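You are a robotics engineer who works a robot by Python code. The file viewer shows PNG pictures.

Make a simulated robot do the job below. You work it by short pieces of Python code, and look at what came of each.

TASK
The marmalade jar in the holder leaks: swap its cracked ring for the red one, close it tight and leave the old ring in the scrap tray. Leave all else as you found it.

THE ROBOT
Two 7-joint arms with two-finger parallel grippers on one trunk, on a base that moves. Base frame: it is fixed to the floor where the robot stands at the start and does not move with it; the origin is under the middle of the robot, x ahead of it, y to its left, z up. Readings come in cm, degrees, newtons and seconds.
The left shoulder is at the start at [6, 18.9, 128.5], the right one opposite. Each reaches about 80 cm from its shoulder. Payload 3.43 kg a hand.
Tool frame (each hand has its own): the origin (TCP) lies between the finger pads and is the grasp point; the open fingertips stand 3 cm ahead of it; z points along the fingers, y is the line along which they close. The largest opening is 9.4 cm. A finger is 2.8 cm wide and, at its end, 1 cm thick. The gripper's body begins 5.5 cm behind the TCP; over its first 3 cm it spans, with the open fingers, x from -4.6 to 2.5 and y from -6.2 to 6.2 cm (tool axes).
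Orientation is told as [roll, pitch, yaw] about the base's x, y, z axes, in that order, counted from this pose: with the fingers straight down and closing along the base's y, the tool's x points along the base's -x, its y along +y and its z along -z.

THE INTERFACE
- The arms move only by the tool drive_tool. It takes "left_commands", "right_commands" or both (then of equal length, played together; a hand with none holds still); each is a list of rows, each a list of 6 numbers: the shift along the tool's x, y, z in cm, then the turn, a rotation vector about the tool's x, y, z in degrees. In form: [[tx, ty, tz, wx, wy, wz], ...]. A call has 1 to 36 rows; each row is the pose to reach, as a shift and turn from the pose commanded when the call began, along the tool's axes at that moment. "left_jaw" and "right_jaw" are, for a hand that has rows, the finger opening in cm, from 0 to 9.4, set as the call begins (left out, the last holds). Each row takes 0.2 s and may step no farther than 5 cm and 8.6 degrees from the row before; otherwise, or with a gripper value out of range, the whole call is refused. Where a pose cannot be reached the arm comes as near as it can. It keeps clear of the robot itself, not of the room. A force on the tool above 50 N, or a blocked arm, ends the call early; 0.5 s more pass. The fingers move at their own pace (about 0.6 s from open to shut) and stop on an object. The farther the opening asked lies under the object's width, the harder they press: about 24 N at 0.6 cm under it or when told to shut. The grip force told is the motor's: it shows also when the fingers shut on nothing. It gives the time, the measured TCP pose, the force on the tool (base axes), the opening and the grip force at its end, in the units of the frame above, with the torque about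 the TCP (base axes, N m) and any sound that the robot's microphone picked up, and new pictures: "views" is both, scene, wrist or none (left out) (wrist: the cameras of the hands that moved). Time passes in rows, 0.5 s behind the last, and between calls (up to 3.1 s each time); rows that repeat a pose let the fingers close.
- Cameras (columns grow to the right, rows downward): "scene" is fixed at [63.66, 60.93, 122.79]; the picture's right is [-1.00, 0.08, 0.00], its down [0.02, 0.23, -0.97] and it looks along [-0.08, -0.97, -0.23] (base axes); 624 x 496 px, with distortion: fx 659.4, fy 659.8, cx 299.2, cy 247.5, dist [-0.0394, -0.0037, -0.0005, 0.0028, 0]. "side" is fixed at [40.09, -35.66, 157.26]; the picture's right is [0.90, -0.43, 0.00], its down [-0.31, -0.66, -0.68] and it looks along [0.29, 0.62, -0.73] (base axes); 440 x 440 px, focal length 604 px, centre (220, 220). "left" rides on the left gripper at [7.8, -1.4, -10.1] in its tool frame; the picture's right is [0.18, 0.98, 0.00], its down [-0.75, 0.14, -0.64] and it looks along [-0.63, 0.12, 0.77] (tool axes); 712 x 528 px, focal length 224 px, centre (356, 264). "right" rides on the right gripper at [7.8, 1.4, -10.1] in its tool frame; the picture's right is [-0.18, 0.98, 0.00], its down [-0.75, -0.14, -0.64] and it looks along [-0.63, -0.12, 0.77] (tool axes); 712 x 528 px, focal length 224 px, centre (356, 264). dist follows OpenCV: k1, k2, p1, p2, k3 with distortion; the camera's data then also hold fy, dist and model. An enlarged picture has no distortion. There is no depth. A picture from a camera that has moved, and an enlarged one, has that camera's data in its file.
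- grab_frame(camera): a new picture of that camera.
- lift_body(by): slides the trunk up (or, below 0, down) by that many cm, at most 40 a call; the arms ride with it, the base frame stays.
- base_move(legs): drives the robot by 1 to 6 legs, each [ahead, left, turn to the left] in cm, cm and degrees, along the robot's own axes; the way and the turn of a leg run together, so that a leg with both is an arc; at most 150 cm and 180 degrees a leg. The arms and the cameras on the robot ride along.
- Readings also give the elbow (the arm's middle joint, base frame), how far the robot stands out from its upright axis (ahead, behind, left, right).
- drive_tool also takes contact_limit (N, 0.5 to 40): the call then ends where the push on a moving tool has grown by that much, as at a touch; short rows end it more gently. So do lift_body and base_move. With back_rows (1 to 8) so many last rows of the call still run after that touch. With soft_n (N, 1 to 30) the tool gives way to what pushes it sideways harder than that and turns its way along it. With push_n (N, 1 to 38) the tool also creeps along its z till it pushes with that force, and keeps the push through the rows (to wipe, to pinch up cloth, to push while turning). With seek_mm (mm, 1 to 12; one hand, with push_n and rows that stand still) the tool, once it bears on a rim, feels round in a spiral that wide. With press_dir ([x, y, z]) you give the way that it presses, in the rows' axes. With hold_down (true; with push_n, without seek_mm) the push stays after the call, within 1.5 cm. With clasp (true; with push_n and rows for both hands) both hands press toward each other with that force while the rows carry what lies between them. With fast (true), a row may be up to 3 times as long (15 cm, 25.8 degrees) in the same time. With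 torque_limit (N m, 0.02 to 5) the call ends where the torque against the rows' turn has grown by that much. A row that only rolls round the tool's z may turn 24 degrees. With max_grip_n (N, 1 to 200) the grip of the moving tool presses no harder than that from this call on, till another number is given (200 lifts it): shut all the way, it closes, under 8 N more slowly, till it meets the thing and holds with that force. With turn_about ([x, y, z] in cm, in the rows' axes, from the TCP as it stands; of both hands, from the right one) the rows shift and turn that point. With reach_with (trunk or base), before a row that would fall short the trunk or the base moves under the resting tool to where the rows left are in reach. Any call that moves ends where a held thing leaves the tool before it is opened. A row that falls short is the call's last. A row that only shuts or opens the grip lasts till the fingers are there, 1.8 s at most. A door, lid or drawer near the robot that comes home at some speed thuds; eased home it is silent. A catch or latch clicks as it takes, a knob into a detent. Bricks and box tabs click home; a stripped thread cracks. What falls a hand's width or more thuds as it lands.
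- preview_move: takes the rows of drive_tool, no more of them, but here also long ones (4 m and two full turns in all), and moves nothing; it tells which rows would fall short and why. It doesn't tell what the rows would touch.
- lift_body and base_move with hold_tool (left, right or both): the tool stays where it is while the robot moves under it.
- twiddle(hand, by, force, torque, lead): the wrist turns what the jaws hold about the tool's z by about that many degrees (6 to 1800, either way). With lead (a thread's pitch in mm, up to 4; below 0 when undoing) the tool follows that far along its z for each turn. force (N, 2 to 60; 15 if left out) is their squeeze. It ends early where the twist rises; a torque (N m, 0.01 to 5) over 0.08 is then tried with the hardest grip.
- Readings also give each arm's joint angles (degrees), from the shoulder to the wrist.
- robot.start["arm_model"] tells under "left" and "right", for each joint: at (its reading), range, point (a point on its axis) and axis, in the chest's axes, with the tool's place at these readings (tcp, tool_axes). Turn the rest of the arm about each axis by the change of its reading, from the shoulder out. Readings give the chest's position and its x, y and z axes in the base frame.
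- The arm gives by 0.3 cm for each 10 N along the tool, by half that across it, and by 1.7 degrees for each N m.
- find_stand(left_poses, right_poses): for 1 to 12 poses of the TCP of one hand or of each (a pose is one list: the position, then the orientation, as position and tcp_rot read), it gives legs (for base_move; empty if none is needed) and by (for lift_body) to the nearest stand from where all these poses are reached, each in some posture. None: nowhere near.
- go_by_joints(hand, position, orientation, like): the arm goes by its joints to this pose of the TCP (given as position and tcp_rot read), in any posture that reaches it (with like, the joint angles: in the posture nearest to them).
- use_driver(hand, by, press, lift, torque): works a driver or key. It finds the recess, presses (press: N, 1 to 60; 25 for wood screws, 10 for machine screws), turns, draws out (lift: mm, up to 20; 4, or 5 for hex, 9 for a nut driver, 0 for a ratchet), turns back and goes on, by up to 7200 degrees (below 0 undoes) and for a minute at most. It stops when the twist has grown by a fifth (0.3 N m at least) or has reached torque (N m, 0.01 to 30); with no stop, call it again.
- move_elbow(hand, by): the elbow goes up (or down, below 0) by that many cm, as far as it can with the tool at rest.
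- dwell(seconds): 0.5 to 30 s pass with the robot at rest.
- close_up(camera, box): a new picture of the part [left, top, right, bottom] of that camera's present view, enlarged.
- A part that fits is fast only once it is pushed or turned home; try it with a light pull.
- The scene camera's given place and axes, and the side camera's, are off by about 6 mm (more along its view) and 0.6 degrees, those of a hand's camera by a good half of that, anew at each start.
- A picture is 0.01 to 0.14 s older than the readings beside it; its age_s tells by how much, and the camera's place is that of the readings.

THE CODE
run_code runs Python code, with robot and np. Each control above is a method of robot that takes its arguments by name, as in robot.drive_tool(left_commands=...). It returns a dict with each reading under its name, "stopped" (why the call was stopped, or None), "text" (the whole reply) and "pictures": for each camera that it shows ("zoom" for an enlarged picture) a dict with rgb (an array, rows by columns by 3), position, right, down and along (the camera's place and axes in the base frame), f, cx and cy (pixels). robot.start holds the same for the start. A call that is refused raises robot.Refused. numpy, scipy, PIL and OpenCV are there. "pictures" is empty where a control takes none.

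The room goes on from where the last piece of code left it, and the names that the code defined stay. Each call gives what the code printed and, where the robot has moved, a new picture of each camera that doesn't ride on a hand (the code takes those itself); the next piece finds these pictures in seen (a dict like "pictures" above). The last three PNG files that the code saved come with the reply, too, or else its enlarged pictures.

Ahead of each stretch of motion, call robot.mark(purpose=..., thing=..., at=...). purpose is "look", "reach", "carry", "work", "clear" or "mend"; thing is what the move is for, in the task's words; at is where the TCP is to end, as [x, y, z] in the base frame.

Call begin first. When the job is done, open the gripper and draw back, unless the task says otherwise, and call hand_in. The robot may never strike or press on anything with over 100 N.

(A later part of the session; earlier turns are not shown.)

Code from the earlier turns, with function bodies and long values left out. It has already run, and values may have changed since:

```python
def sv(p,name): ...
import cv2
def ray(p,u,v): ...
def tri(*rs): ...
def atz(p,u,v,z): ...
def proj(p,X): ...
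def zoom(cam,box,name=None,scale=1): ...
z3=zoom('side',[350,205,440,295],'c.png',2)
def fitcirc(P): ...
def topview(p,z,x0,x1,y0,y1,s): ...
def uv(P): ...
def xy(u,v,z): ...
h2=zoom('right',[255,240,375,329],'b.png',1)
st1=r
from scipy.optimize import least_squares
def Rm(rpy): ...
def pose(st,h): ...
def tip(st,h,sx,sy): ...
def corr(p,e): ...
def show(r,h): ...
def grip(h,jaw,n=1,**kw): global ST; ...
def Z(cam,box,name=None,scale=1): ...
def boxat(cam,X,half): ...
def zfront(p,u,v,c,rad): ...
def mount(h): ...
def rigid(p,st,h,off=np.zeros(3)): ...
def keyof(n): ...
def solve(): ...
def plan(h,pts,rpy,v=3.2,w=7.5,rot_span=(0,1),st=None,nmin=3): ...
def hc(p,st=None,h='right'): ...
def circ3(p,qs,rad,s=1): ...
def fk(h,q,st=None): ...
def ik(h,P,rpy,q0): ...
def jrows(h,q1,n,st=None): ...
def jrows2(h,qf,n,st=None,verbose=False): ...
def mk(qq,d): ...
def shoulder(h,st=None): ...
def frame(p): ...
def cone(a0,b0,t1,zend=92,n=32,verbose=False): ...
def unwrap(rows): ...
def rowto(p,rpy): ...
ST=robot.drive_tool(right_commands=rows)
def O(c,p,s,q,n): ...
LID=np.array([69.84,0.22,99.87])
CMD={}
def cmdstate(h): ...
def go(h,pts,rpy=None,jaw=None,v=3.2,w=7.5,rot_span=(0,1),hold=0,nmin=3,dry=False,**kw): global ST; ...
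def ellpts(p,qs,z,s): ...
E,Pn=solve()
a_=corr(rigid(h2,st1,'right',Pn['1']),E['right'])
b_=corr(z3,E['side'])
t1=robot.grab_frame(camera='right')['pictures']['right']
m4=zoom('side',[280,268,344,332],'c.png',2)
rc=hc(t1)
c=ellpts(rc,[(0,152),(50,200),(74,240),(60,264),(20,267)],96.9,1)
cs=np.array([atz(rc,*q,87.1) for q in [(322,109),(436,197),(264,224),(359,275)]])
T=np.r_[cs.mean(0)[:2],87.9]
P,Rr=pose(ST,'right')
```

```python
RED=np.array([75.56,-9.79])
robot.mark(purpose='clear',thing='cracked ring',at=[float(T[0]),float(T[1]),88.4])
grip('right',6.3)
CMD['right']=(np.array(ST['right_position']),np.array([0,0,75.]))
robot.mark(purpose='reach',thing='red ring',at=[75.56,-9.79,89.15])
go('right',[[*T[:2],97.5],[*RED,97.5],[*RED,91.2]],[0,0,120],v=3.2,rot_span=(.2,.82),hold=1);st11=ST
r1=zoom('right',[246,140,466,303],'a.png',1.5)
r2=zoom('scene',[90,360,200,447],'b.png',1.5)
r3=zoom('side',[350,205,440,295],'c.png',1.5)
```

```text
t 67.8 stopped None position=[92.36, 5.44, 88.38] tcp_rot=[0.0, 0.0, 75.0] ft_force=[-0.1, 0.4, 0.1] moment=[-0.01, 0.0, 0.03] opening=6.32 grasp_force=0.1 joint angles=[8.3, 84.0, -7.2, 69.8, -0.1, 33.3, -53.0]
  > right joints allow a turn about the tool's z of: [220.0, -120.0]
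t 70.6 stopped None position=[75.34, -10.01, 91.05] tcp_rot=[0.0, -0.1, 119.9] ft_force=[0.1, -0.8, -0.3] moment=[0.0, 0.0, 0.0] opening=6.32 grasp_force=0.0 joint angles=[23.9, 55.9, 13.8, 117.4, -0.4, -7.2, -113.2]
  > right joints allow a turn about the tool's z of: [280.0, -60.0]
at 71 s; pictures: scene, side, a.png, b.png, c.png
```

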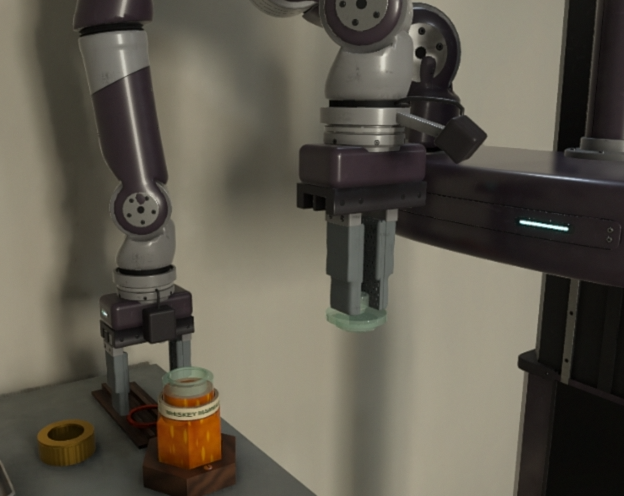

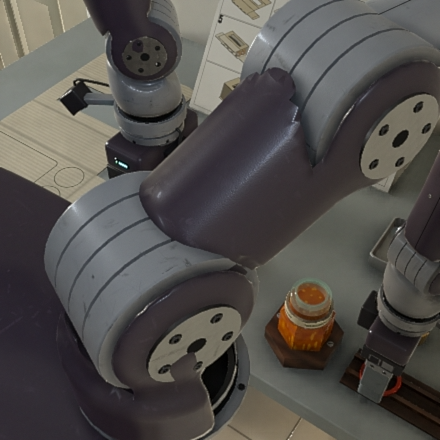

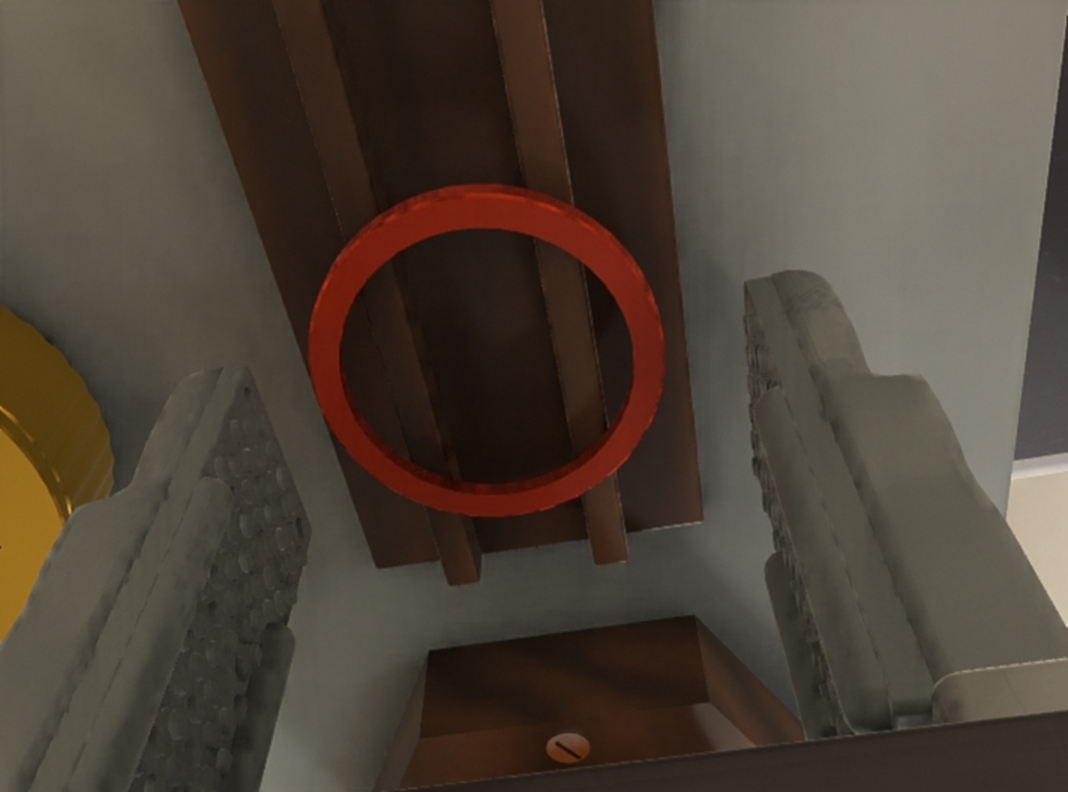

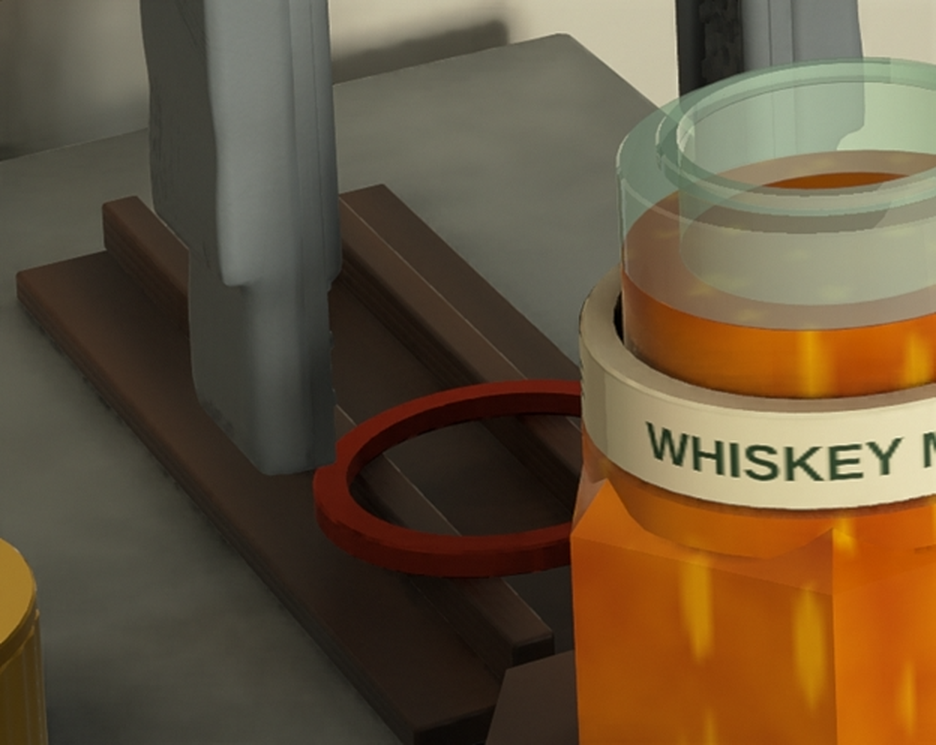

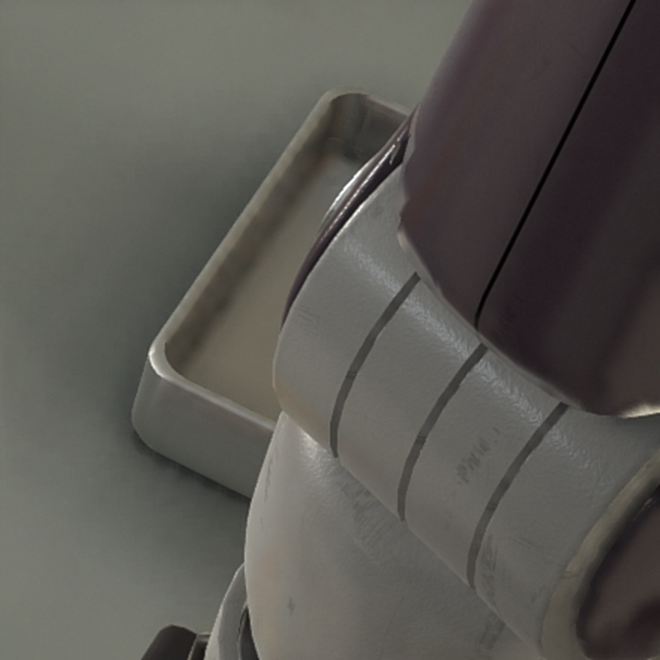

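```python
rc=hc(r1);qs=[(485,228),(636,350),(340,358),(490,492),(385,262),(585,266)]
print(ellpts(rc,qs,86.52,1.5),circ3(rc,qs,2.15,1.5))
print('rackA',atz(rc,377/1.5,568/1.5,85.39),Pn['rackA'],'rackB',atz(rc,703/1.5,523/1.5,85.39),Pn['rackB'])
P,Rr=pose(ST,'right');X=P+Rr@[-1.371,-(6.32/2+.088),2.942];sc=corr(r2,E['scene']);print('tip err cm',(proj(sc,X)[0]-np.array([336,463])/1.5)/sc['f']*((X-sc['position'])@sc['along']))
c=ellpts(rc,qs,86.52,1.5)[0];d=np.r_[c,86.52+2.6]-P;print(d)
assert np.linalg.norm(d[:2])<.6
go('right',[CMD['right'][0]+[d[0],d[1],d[2]*.4],CMD['right'][0]+d],v=1,hold=2);st12=ST
r4=zoom('right',[246,140,466,303],'a.png',1.5)
r5=zoom('scene',[90,360,200,447],'b.png',1.5)
```

```text
(array([75.618, -9.725]), np.float64(2.17), np.float64(0.021)) (array([75.637, -9.795, 86.655]), np.float64(0.035))
rackA [76.141 -4.648 85.39 ] [76.114 -4.745 85.392] rackB [70.94 -7.59 85.39] [70.896 -7.687 85.394]
tip err cm [-0.041 -0.054]
[ 0.278  0.285 -1.93 ]
t 71.9 stopped None position=[75.88, -9.64, 89.21] tcp_rot=[0.0, -0.1, 119.9] ft_force=[-0.5, -0.2, 0.5] moment=[0.01, -0.01, 0.02] opening=6.32 grasp_force=0.0 joint angles=[23.3, 59.5, 14.0, 113.8, -0.2, -7.4, -112.7]
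  > right joints allow a turn about the tool's z of: [280.0, -60.0]
at 72 s; pictures: scene, side, a.png, b.png
```

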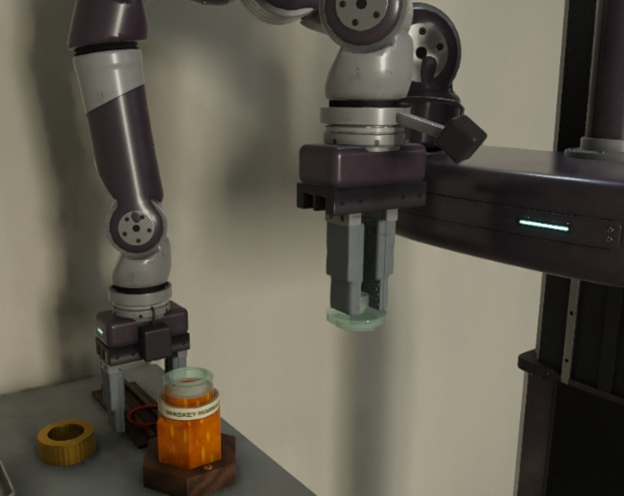

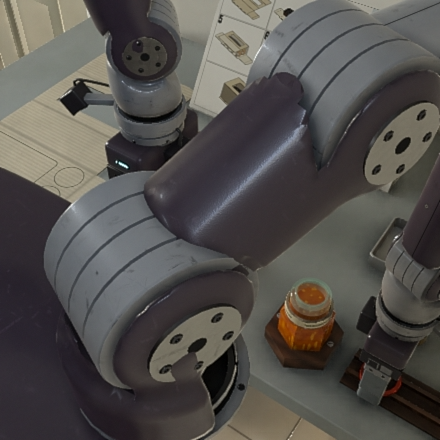

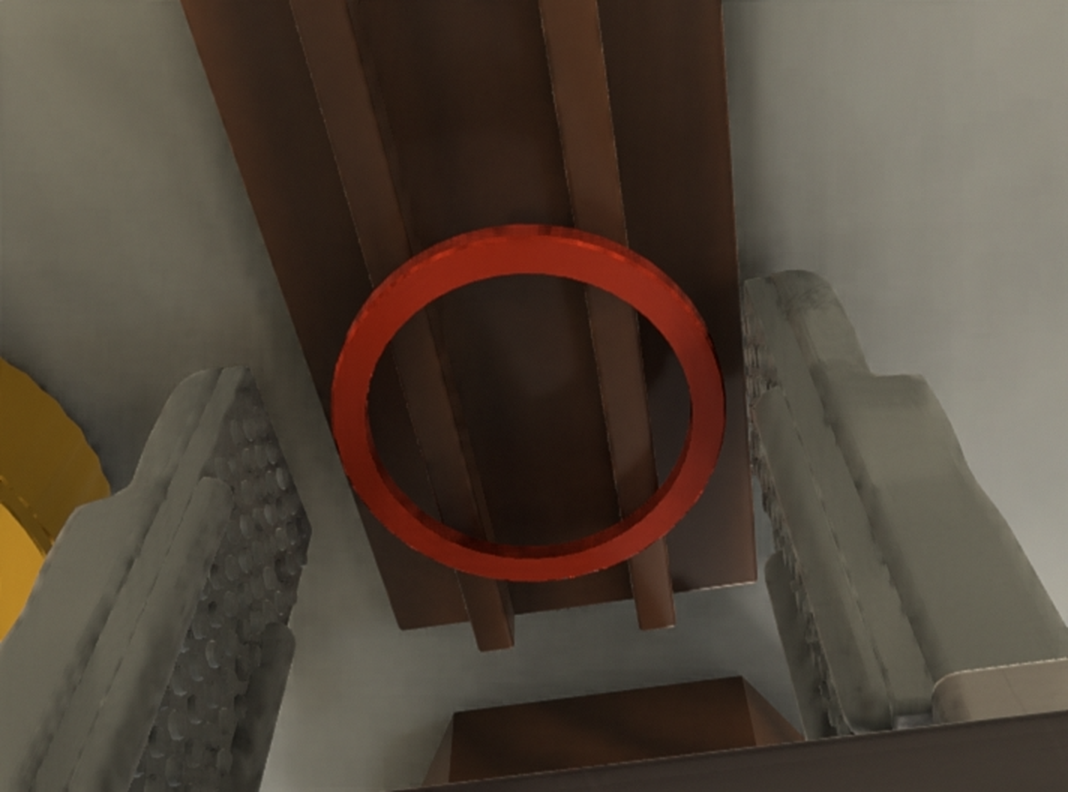

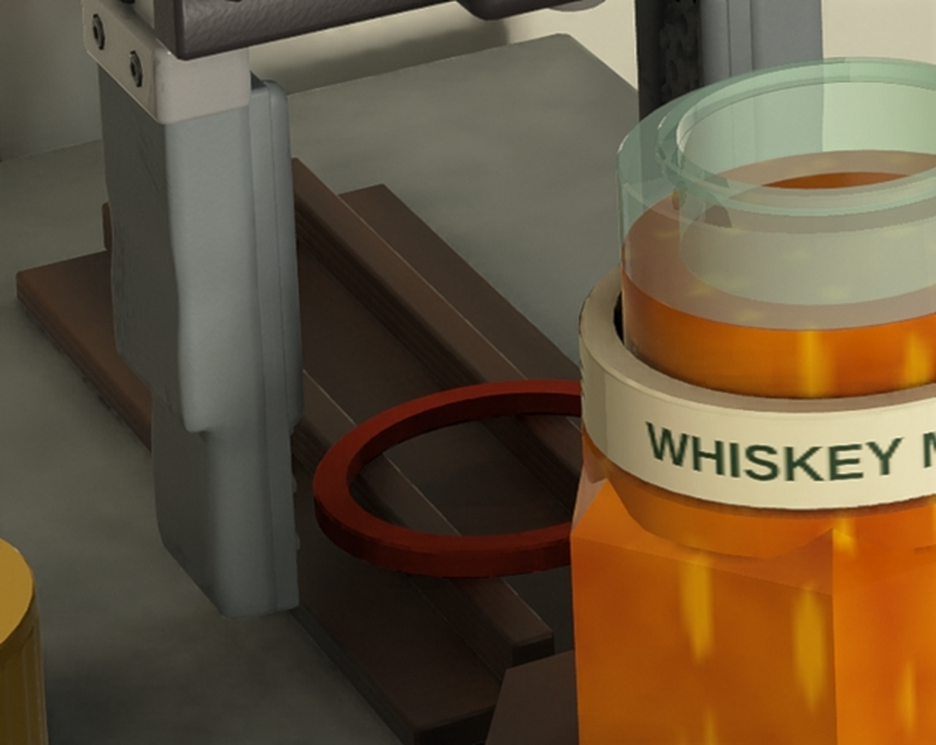

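```python
grip('right',0,max_grip_n=10)
assert 4.9<ST['right_opening']<5.4
r6=zoom('right',[246,140,466,303])
CMD['right']=(np.array([75.82,-9.62,89.2]),np.array([0,0,120.]))
robot.mark(purpose='carry',thing='red ring',at=[69.97,-0.04,98.6])
p=CMD['right'][0]
go('right',[[p[0],p[1],98],[p[0],p[1],103],[69.97,-0.04,103],[69.97,-0.04,99.9]],v=2.4,hold=3,dry=True)
```

```text
t 72.9 stopped None position=[75.69, -9.7, 89.17] tcp_rot=[0.3, -0.1, 120.0] ft_force=[0.1, -0.5, 0.5] moment=[-0.04, 0.0, 0.0] opening=5.12 grasp_force=8.4 joint angles=[23.5, 59.5, 13.9, 113.8, -0.8, -7.0, -112.2]
  > right joints allow a turn about the tool's z of: [280.0, -60.0]
[[ 60.9 -46.2  90.1 120. ]
 [ 60.9 -46.2  91.9 120. ]
 [ 60.9 -46.2  94.1 120. ]
 [ 60.9 -46.2  96.3 120. ]
 [ 60.9 -46.2  98.5 120. ]
 [ 60.9 -46.2 100.7 120. ]
 [ 60.8 -44.9 102.4 120. ]
 [ 60.8 -42.7 102.9 120. ]
 [ 60.7 -40.5 103.  120. ]
 [ 60.7 -38.3 102.8 120. ]
 [ 60.6 -36.2 102.1 120. ]
 [ 60.6 -35.2 100.8 120. ]
 [ 60.6 -35.   99.9 120. ]] every row is in reach
at 73 s; pictures: scene, side, 172_zoom.png
```

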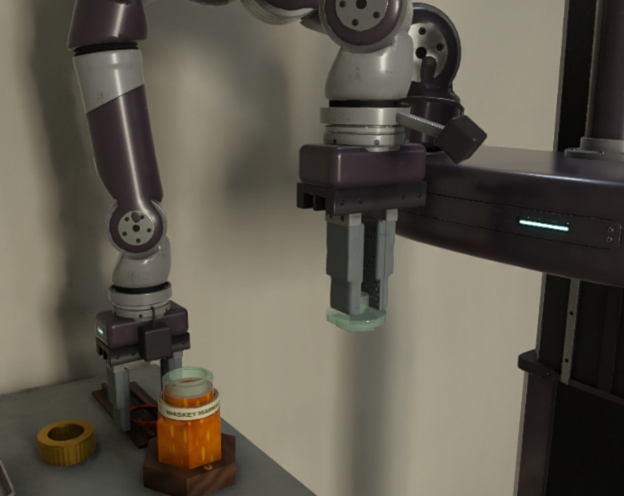

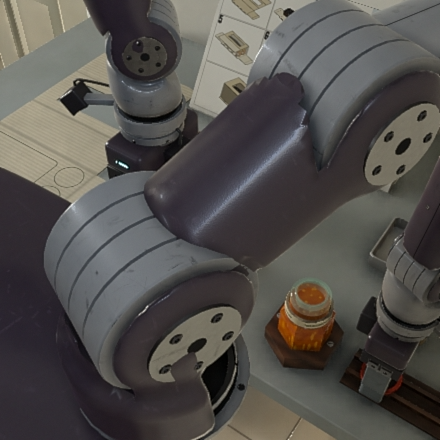

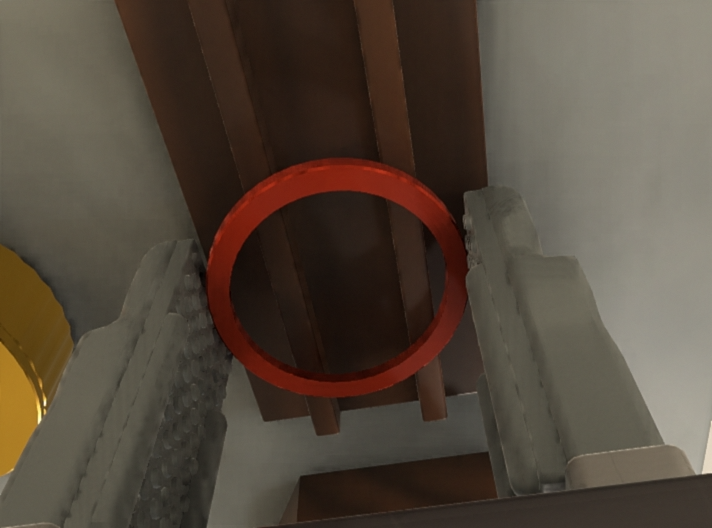

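```python
go('right',[[p[0],p[1],98],[p[0],p[1],102.5],[69.97,-0.04,102.5],[69.97,-0.04,99.8]],v=2.4,hold=3);st13=ST
s1=zoom('right',[246,140,466,303],'a.png',1.5)
s2=zoom('scene',[130,330,246,422],'b.png',1.6)
s3=zoom('side',[276,258,350,332],'c.png',2)
```

```text
t 76.0 stopped None position=[70.06, 0.01, 99.8] tcp_rot=[0.2, 0.0, 119.9] ft_force=[0.0, -1.3, -0.3] moment=[0.01, 0.0, 0.01] opening=5.12 grasp_force=8.0 joint angles=[1.2, 36.4, 16.0, 128.0, 5.7, -0.3, -96.6]
  > right joints allow a turn about the tool's z of: [360.0, -240.0]
at 76 s; pictures: scene, side, a.png, b.png, c.png
```

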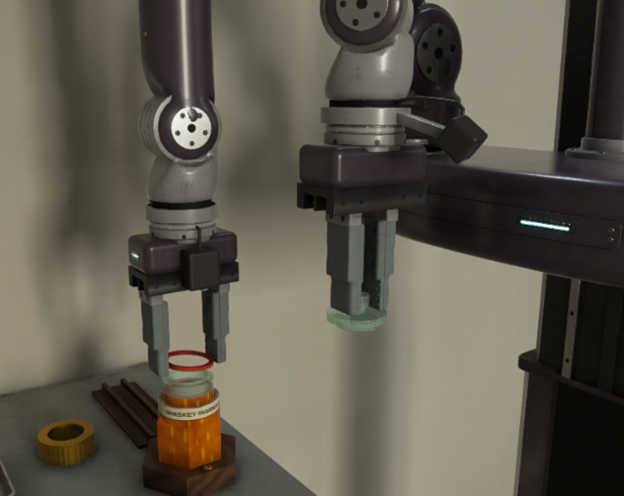

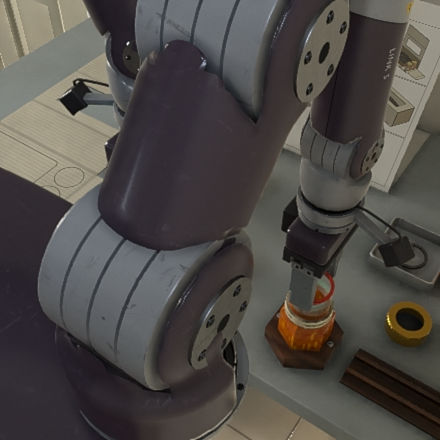

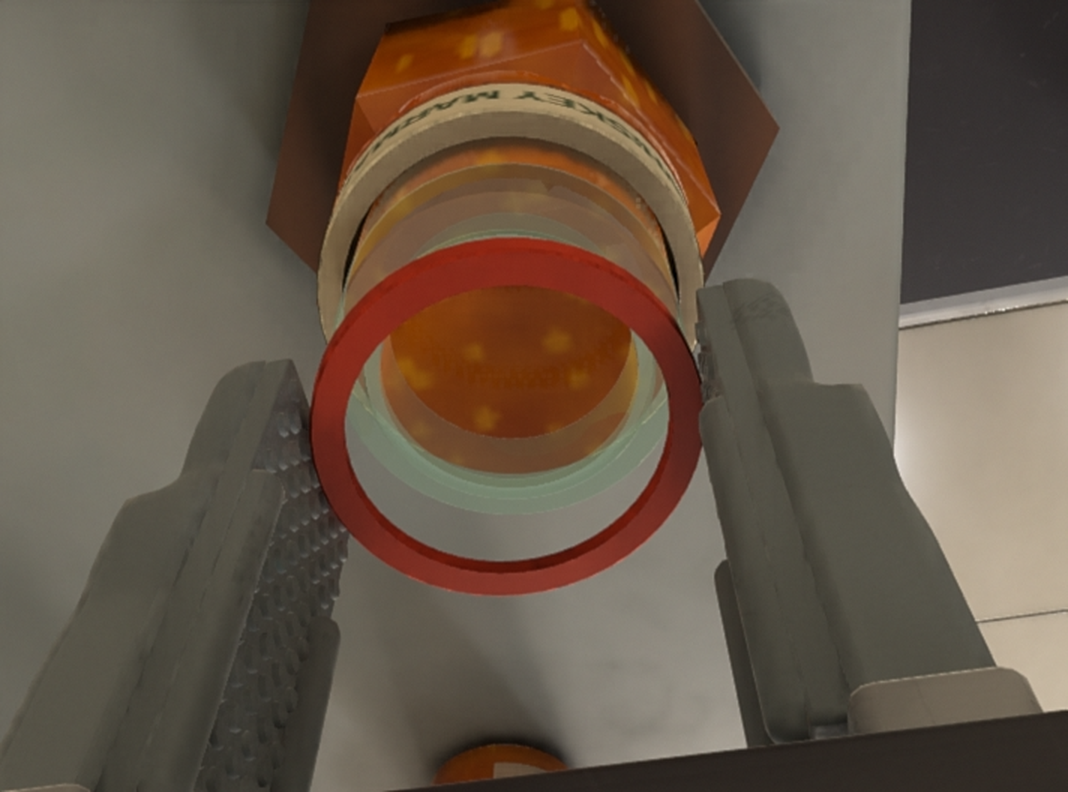

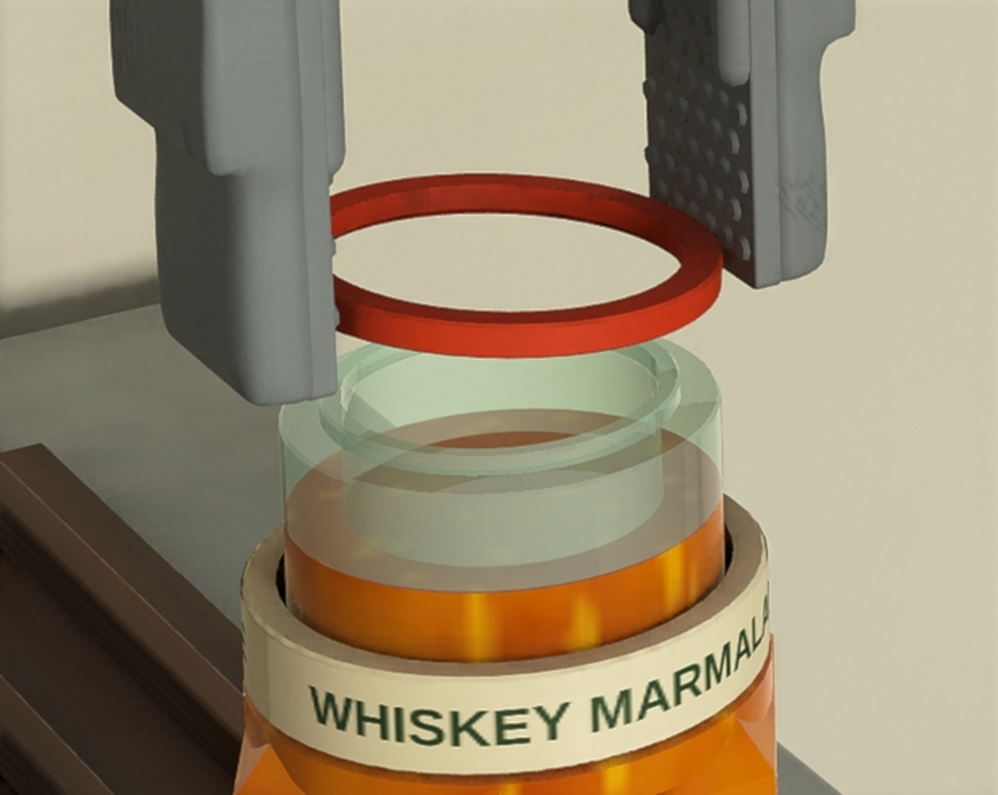

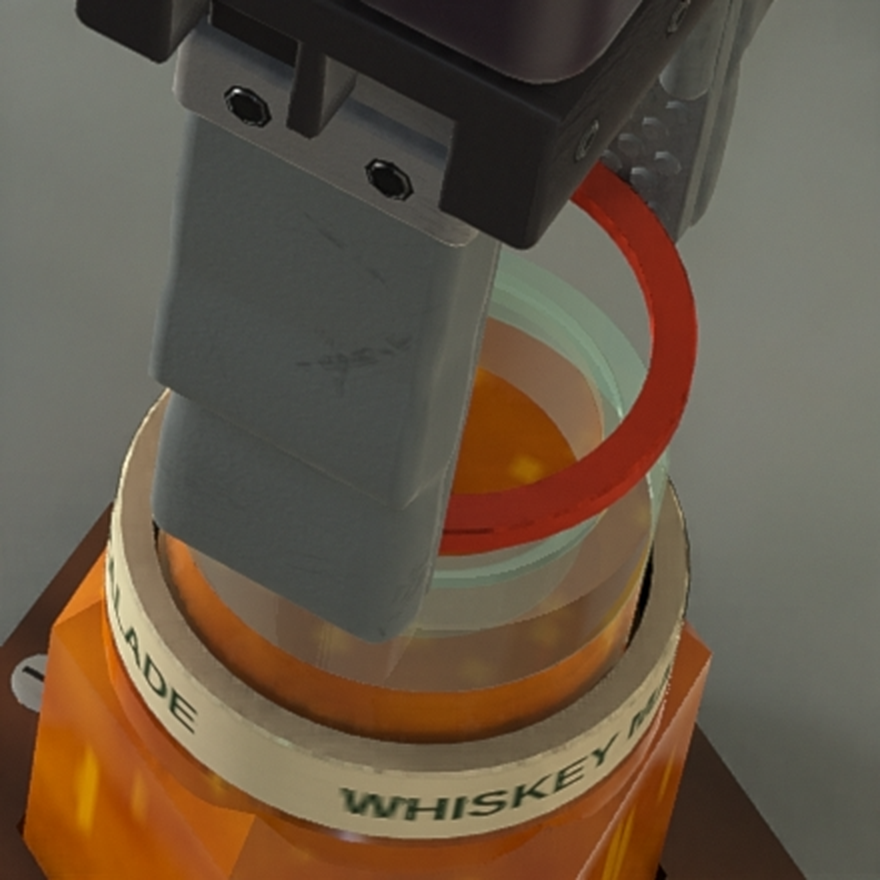

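```python
def redmask(p):
    a=cv2.GaussianBlur(p['rgb'],(0,0),.8).astype(float)+1
    return ((a[...,1]/a[...,0]<.42)&((a[...,1]-a[...,2])/a[...,0]<.2)).astype(np.uint8)
def snap(p,qs,s):
    cs=np.vstack([c[:,0] for c in cv2.findContours(redmask(p),cv2.RETR_LIST,cv2.CHAIN_APPROX_NONE)[0] if len(c)>60]).astype(float);out=[]
    for q in qs:
        d=np.linalg.norm(cs-np.array(q)/s,axis=1);i=d.argmin()
        if d[i]<5: out.append(cs[np.linalg.norm(cs-cs[i],axis=1)<4].mean(0)+.5)
    return out
def ringfit(data,x0):
    def f(x):
        n=np.array([x[3],x[4],1.]);n/=np.linalg.norm(n);o=[]
        for cam,qs,outer,bottom in data:
            c=x[:3]-n*x[7]*bottom
            for q in qs:
                th=np.linspace(0,2*np.pi,1441);e1=np.cross(n,[1,0,0]);e1/=np.linalg.norm(e1);e2=np.cross(n,e1)
                og,d=ray(cam,*q);X=og+d*((c-og)@n)/(d@n);rv=X-c;rr=np.linalg.norm(rv);t=np.cross(n,rv/rr);m=np.cross(d,t);m/=np.linalg.norm(m)
                o.append((rr-(x[5] if outer else x[6]))*abs(m@rv/rr))
        return np.r_[o,(x[5]-2.61)*.5,(x[6]-2.15)*.5,(x[7]-.4)*.5]
    r=least_squares(f,np.r_[x0,0,0,2.61,2.15,.4]);return r.x,r.fun.std()
sc=corr(s2,E['scene']);sd=corr(s3,E['side']);rc=hc(s1)
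dsc=[(sc,snap(s2,[(470,174),(345,191),(620,193),(400,178),(550,179)],1.6),1,0),(sc,snap(s2,[(520,313),(380,296),(640,297),(450,309),(590,309)],1.6),0,0),(sc,snap(s2,[(520,358),(380,343),(680,327),(600,352)],1.6),1,1),(sc,snap(s2,[(480,212),(360,227),(620,232)],1.6),0,1)]
dsd=[(sd,snap(s3,[(697,330),(650,205),(685,265)],2),1,0),(sd,snap(s3,[(652,345),(500,492),(590,455),(635,405)],2),0,0),(sd,snap(s3,[(470,554),(570,531)],2),1,1),(sd,snap(s3,[(595,218)],2),0,1)]
drc=[(rc,snap(s1,[(346,420),(669,430),(365,358),(655,368)],1.5)+[np.array([510,285.5])/1.5],0,0),(rc,snap(s1,[(500,595),(380,556),(640,545),(690,475)],1.5),1,0),(rc,snap(s1,[(505,562),(430,548),(580,546)],1.5),0,1),(rc,snap(s1,[(510,238),(450,246),(570,247)],1.5),1,1)]
for nm,dd in (('fixed',dsc+dsd),('all',dsc+dsd+drc),('scene+hand',dsc+drc)):
    x,e=ringfit(dd,[70,0,97.3]);print(nm,x,e,'tilt u,v',np.degrees(uv(np.r_[x[3:5],0])))
# lip
sd0=corr(m4,E['side']);print('lip in',ellpts(sd0,[(450,506),(644,360),(235,305),(420,174)],95.83,2),'lip out',ellpts(sd0,[(420,155),(668,350),(210,310),(450,526)],95.83,2))
print('lip in hand',ellpts(rc,[(510,473),(381,362),(638,368)],95.0,1.5))
for u_ in (319,680): o,d=ray(sc,u_/1.6,(409 if u_<400 else 378)/1.6);print('lip tangent dist',np.cross(d[:2]/np.linalg.norm(d[:2]),np.array([69.98,-0.05])-o[:2]))
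```

```text
fixed [69.931 -0.04  97.516 -0.082 -0.048  2.577  2.189  0.317] 0.015797826170172873 tilt u,v [-5.466 -0.041  0.   ]
all [69.996 -0.021 97.512 -0.083 -0.049  2.559  2.181  0.312] 0.03466768588467144 tilt u,v [-5.529 -0.031  0.   ]
scene+hand [70.034 -0.007 97.524 -0.085 -0.046  2.565  2.185  0.308] 0.02765009559401106 tilt u,v [-5.54   0.135  0.   ]
lip in (array([69.987, -0.044]), np.float64(1.845), np.float64(0.0)) lip out (array([69.988, -0.043]), np.float64(2.063), np.float64(0.0))
lip in hand (array([70.018,  0.198]), np.float64(1.935), np.float64(0.0))
lip tangent dist -2.108869934457748
lip tangent dist 2.079844211930332
at 76 s; pictures: none, as the robot has not moved
```

```python
go('right',[CMD['right'][0]+[-0.02,-0.03,-1.3]],v=.2,contact_limit=2,hold=1);st14=ST
s4=zoom('right',[276,185,416,289],'a.png',1.5)
s5=zoom('scene',[145,348,235,420],'b.png',1.6)
s6=zoom('side',[280,268,344,332],'c.png',2)
```

```text
t 78.5 stopped stopped in row 10 (right hand): the force on the tool changed by as much as was asked; the commanded pose now lies on the row's line, as far along as the tool got position=[70.06, 0.11, 98.59] tcp_rot=[0.2, -0.1, 119.9] ft_force=[-0.1, 0.0, 0.2] moment=[-0.03, -0.03, 0.04] opening=5.12 grasp_force=8.4 joint angles=[1.3, 31.4, 28.7, 119.5, 4.4, 0.5, -95.2]
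  > right joints allow a turn about the tool's z of: [360.0, -240.0]
  > stopped in row 10 (right hand): the force on the tool changed by as much as was asked; the commanded pose now lies on the row's line, as far along as the tool got
at 78 s; pictures: scene, side, a.png, b.png, c.png
```

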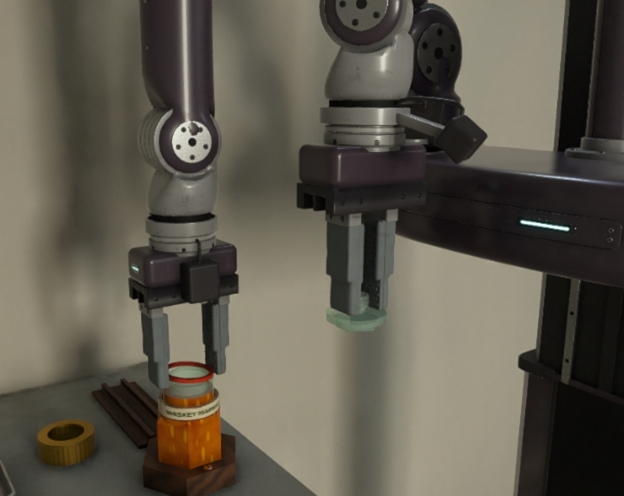

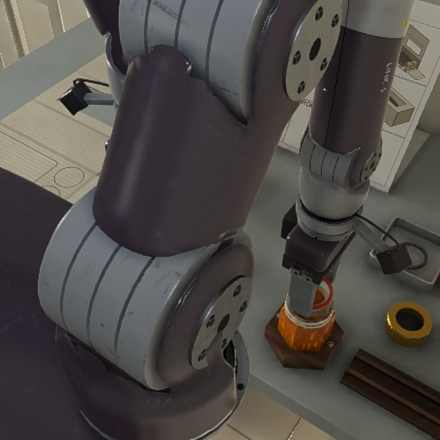

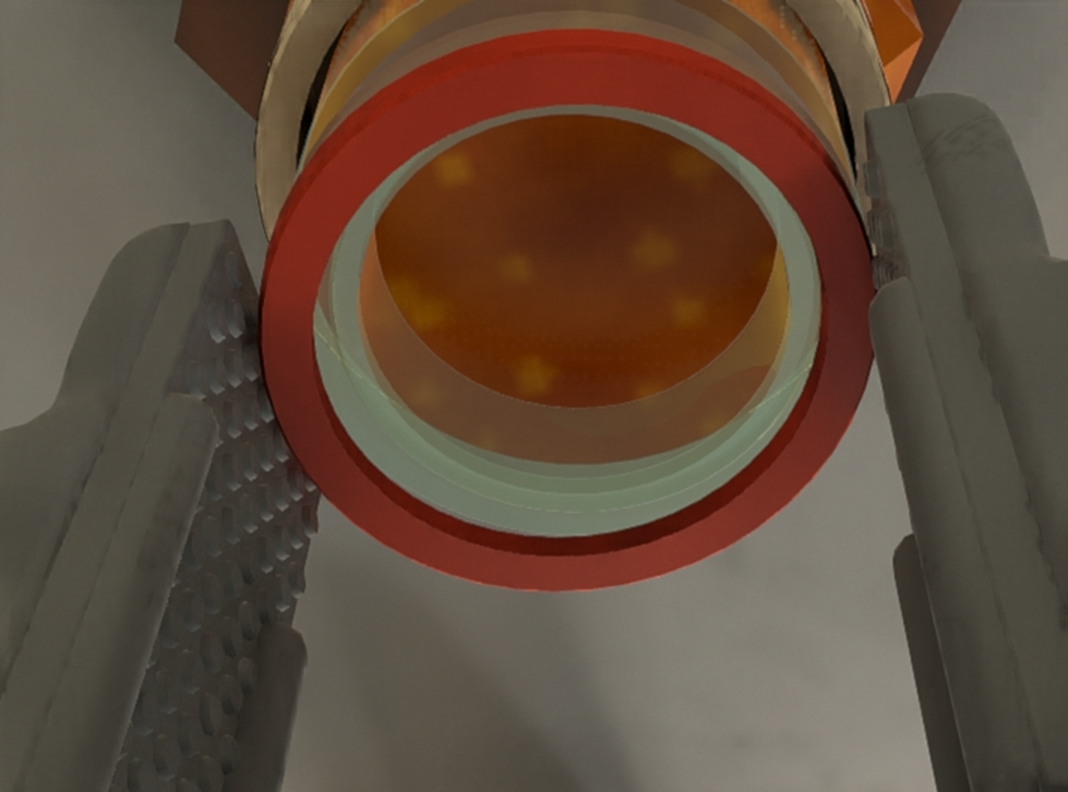

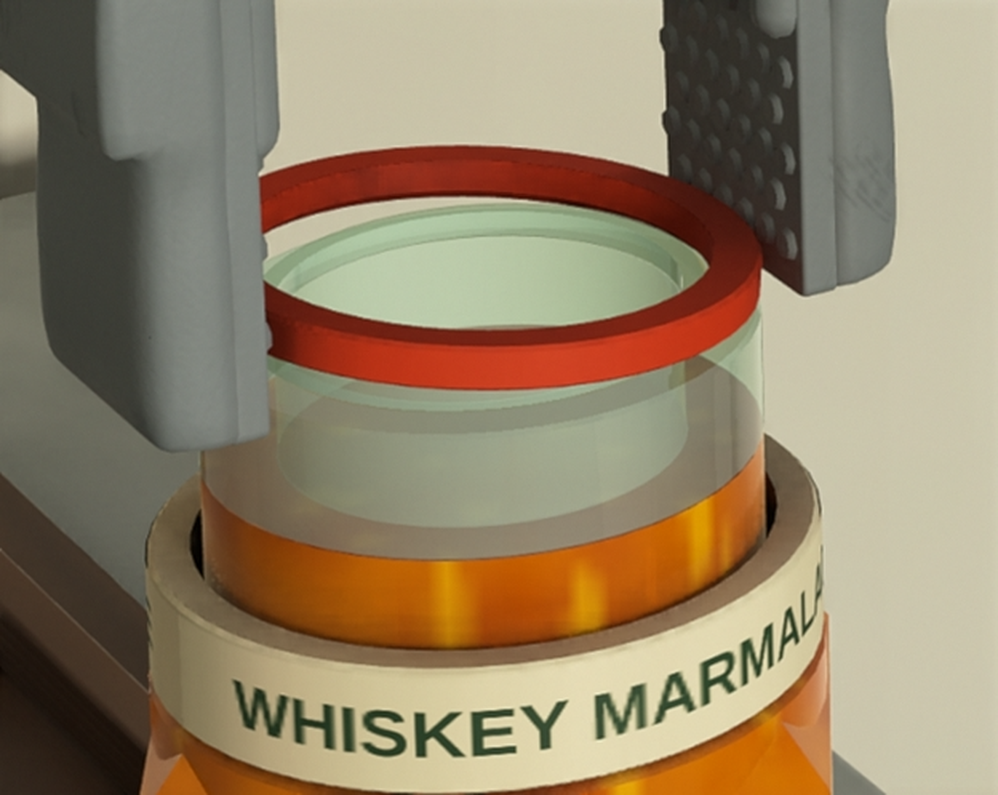

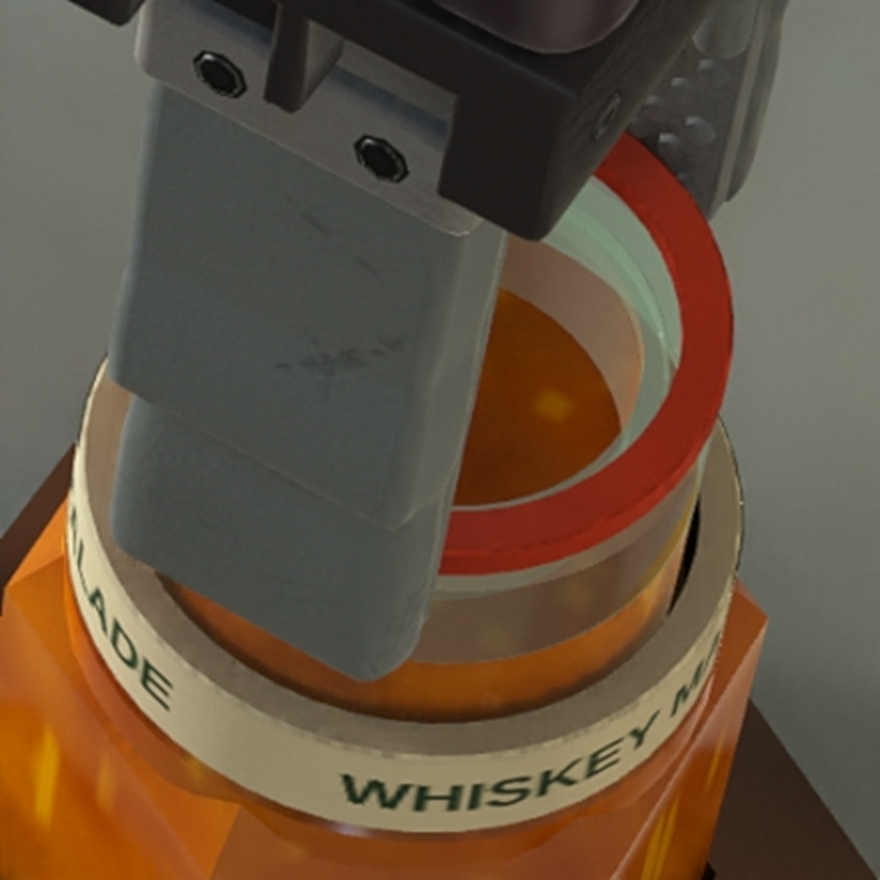

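```python
sc=corr(s5,E['scene']);sd=corr(s6,E['side'])
dsc=[(sc,snap(s5,[(450,145),(280,168),(640,171),(360,151),(550,151)],1.6),1,0),(sc,snap(s5,[(500,330),(320,309),(670,299),(410,326),(590,323)],1.6),0,0),(sc,snap(s5,[(500,390),(320,372),(700,354),(600,382)],1.6),1,1),(sc,snap(s5,[(470,195),(300,217),(620,212)],1.6),0,1)]
dsd=[(sd,snap(s6,[(733,320),(680,180),(718,245)],2),1,0),(sd,snap(s6,[(682,335),(500,508),(610,465),(665,400)],2),0,0),(sd,snap(s6,[(470,575),(590,548)],2),1,1),(sd,snap(s6,[(615,195)],2),0,1)]
x,e=ringfit(dsc+dsd,[70,0,96.3]);print(x,e,'tilt u,v',np.degrees(uv(np.r_[x[3:5],0])),'offset u,v',uv(x[:3]-[69.988,-0.043,96]))
```

```text
[69.969 -0.008 96.315 -0.081 -0.049  2.578  2.189  0.332] 0.015069789752277957 tilt u,v [-5.409 -0.126  0.   ] offset u,v [0.001 0.04  0.315]
at 78 s; pictures: none, as the robot has not moved
```

```python
robot.mark(purpose='clear',thing='red ring',at=[70.0,0.05,98.6])
grip('right',6.5,n=2)
s7=zoom('right',[276,185,416,289],'a.png',1.5)
s8=zoom('scene',[152,352,228,412],'b.png',1.6)
s9=zoom('side',[280,268,344,332],'c.png',2)
```

```text
t 79.2 stopped None position=[69.94, 0.03, 98.61] tcp_rot=[0.3, -0.1, 119.9] ft_force=[-0.4, -0.3, 0.2] moment=[-0.02, 0.01, -0.01] opening=6.52 grasp_force=0.1 joint angles=[1.2, 31.3, 28.9, 119.4, 4.5, 0.6, -95.2]
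  > right joints allow a turn about the tool's z of: [360.0, -240.0]
at 79 s; pictures: scene, side, a.png, b.png, c.png
```

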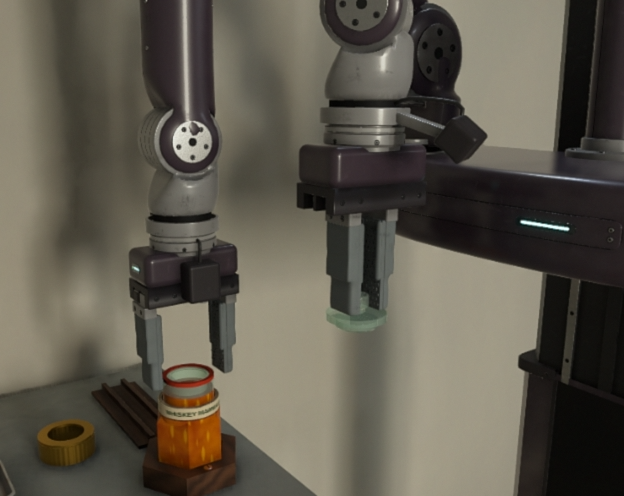

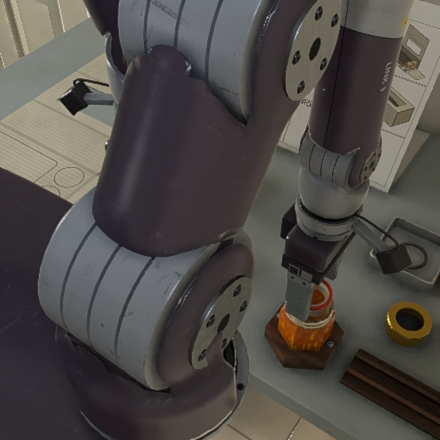

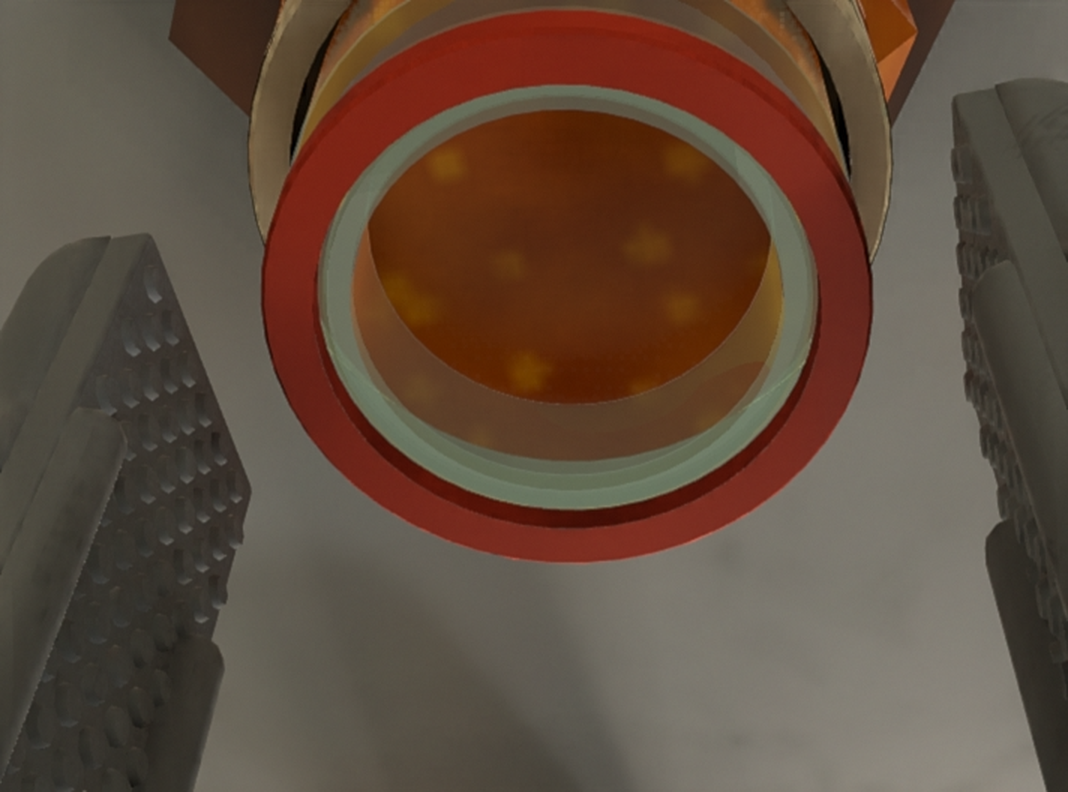

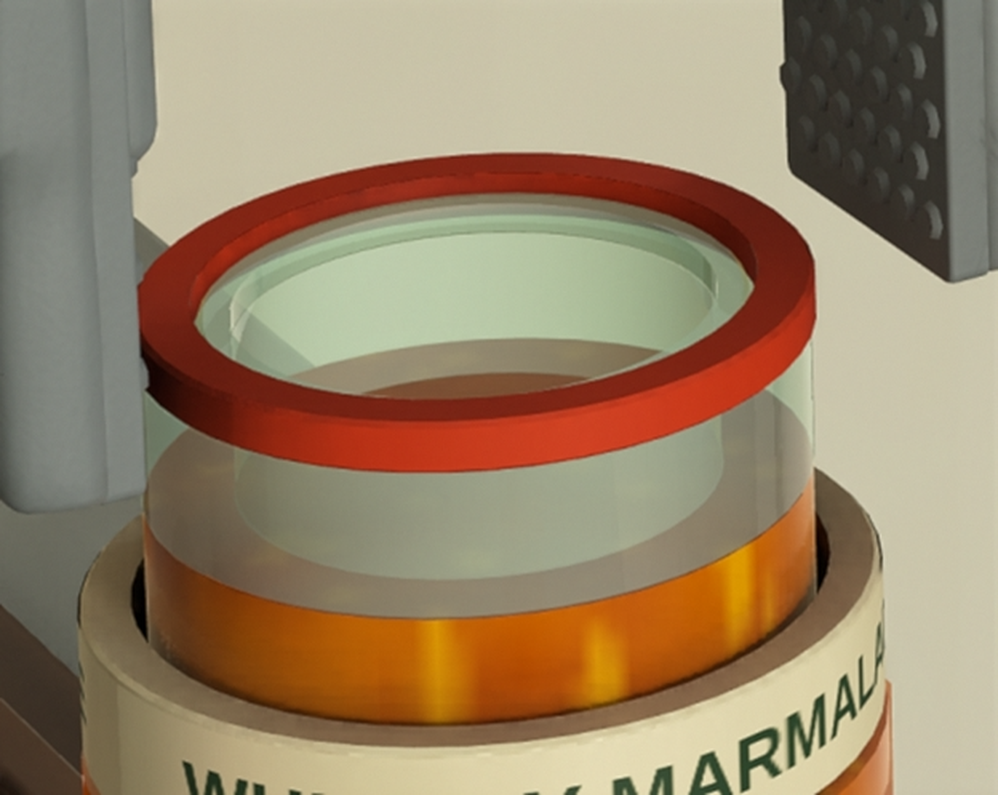

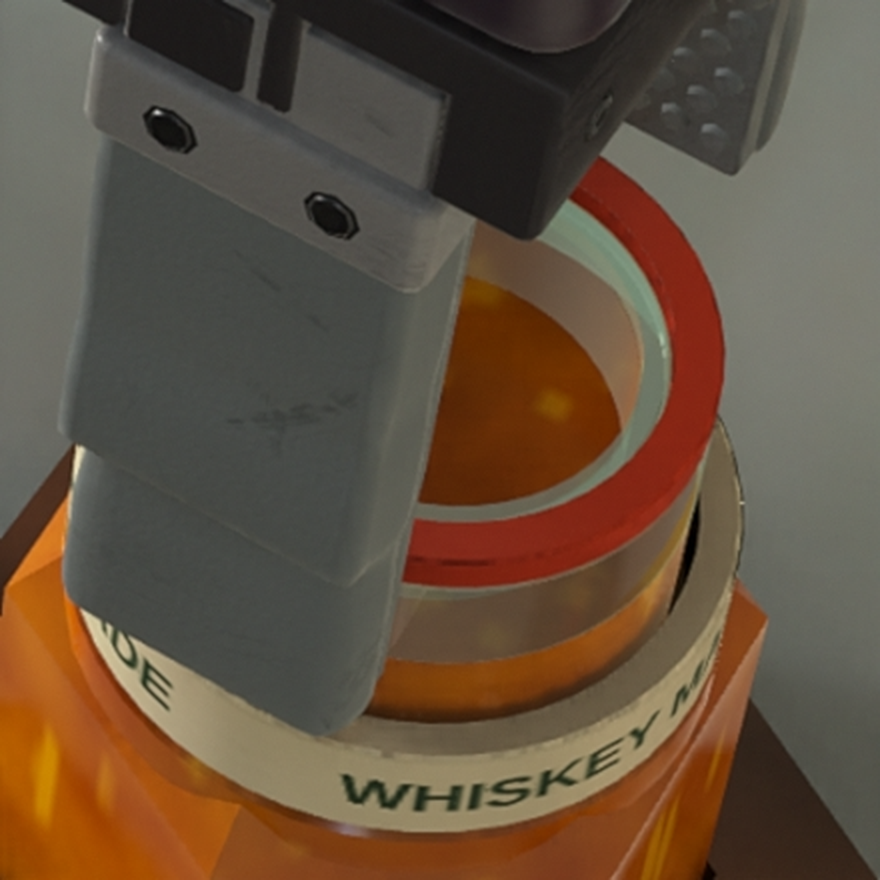

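```python
CMD['right']=(np.array(ST['right_position']),np.array([0.15,-0.05,119.95]));p=CMD['right'][0]
robot.mark(purpose='reach',thing='screw band of the marmalade jar',at=[83.95,-4.74,88.3])
Bc=np.array([83.95,-4.76])
go('right',[[p[0],p[1],104],[*Bc,104],[*Bc,96],[*Bc,88.35]],[0,0,120],jaw=7.6,v=3,hold=1)
u0=zoom('right',[246,158,466,321])
robot.mark(purpose='carry',thing='glass lid of the marmalade jar',at=[float(x) for x in LID])
go('left',[LID+[0,0,7],LID+[0,0,1.6]],v=2.6,hold=3);st15=ST
u1=zoom('left',[256,140,456,288],'a.png',1.4)
u2=zoom('scene',[140,325,244,408],'b.png',1.6)
u3=zoom('side',[276,258,350,332],'c.png',2)
```

```text
t 82.4 stopped None position=[83.98, -4.87, 88.24] tcp_rot=[0.3, 0.0, 119.9] ft_force=[1.0, 0.6, -0.4] moment=[0.0, -0.01, -0.02] opening=7.63 grasp_force=0.1 joint angles=[17.8, 59.8, 21.5, 87.1, -0.4, 11.8, -107.0]
  > right joints allow a turn about the tool's z of: [280.0, -60.0]
t 85.1 stopped None position=[69.93, 0.01, 101.42] tcp_rot=[0.2, 0.0, -60.0] ft_force=[-0.3, -0.4, -1.0] moment=[-0.02, 0.04, -0.01] opening=1.86 grasp_force=14.4 joint angles=[-54.7, 58.2, -2.6, 89.8, -0.3, 34.4, -35.4]
  > left joints allow a turn about the tool's z of: [130.0, -200.0]
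at 85 s; pictures: scene, side, a.png, b.png, c.png
```

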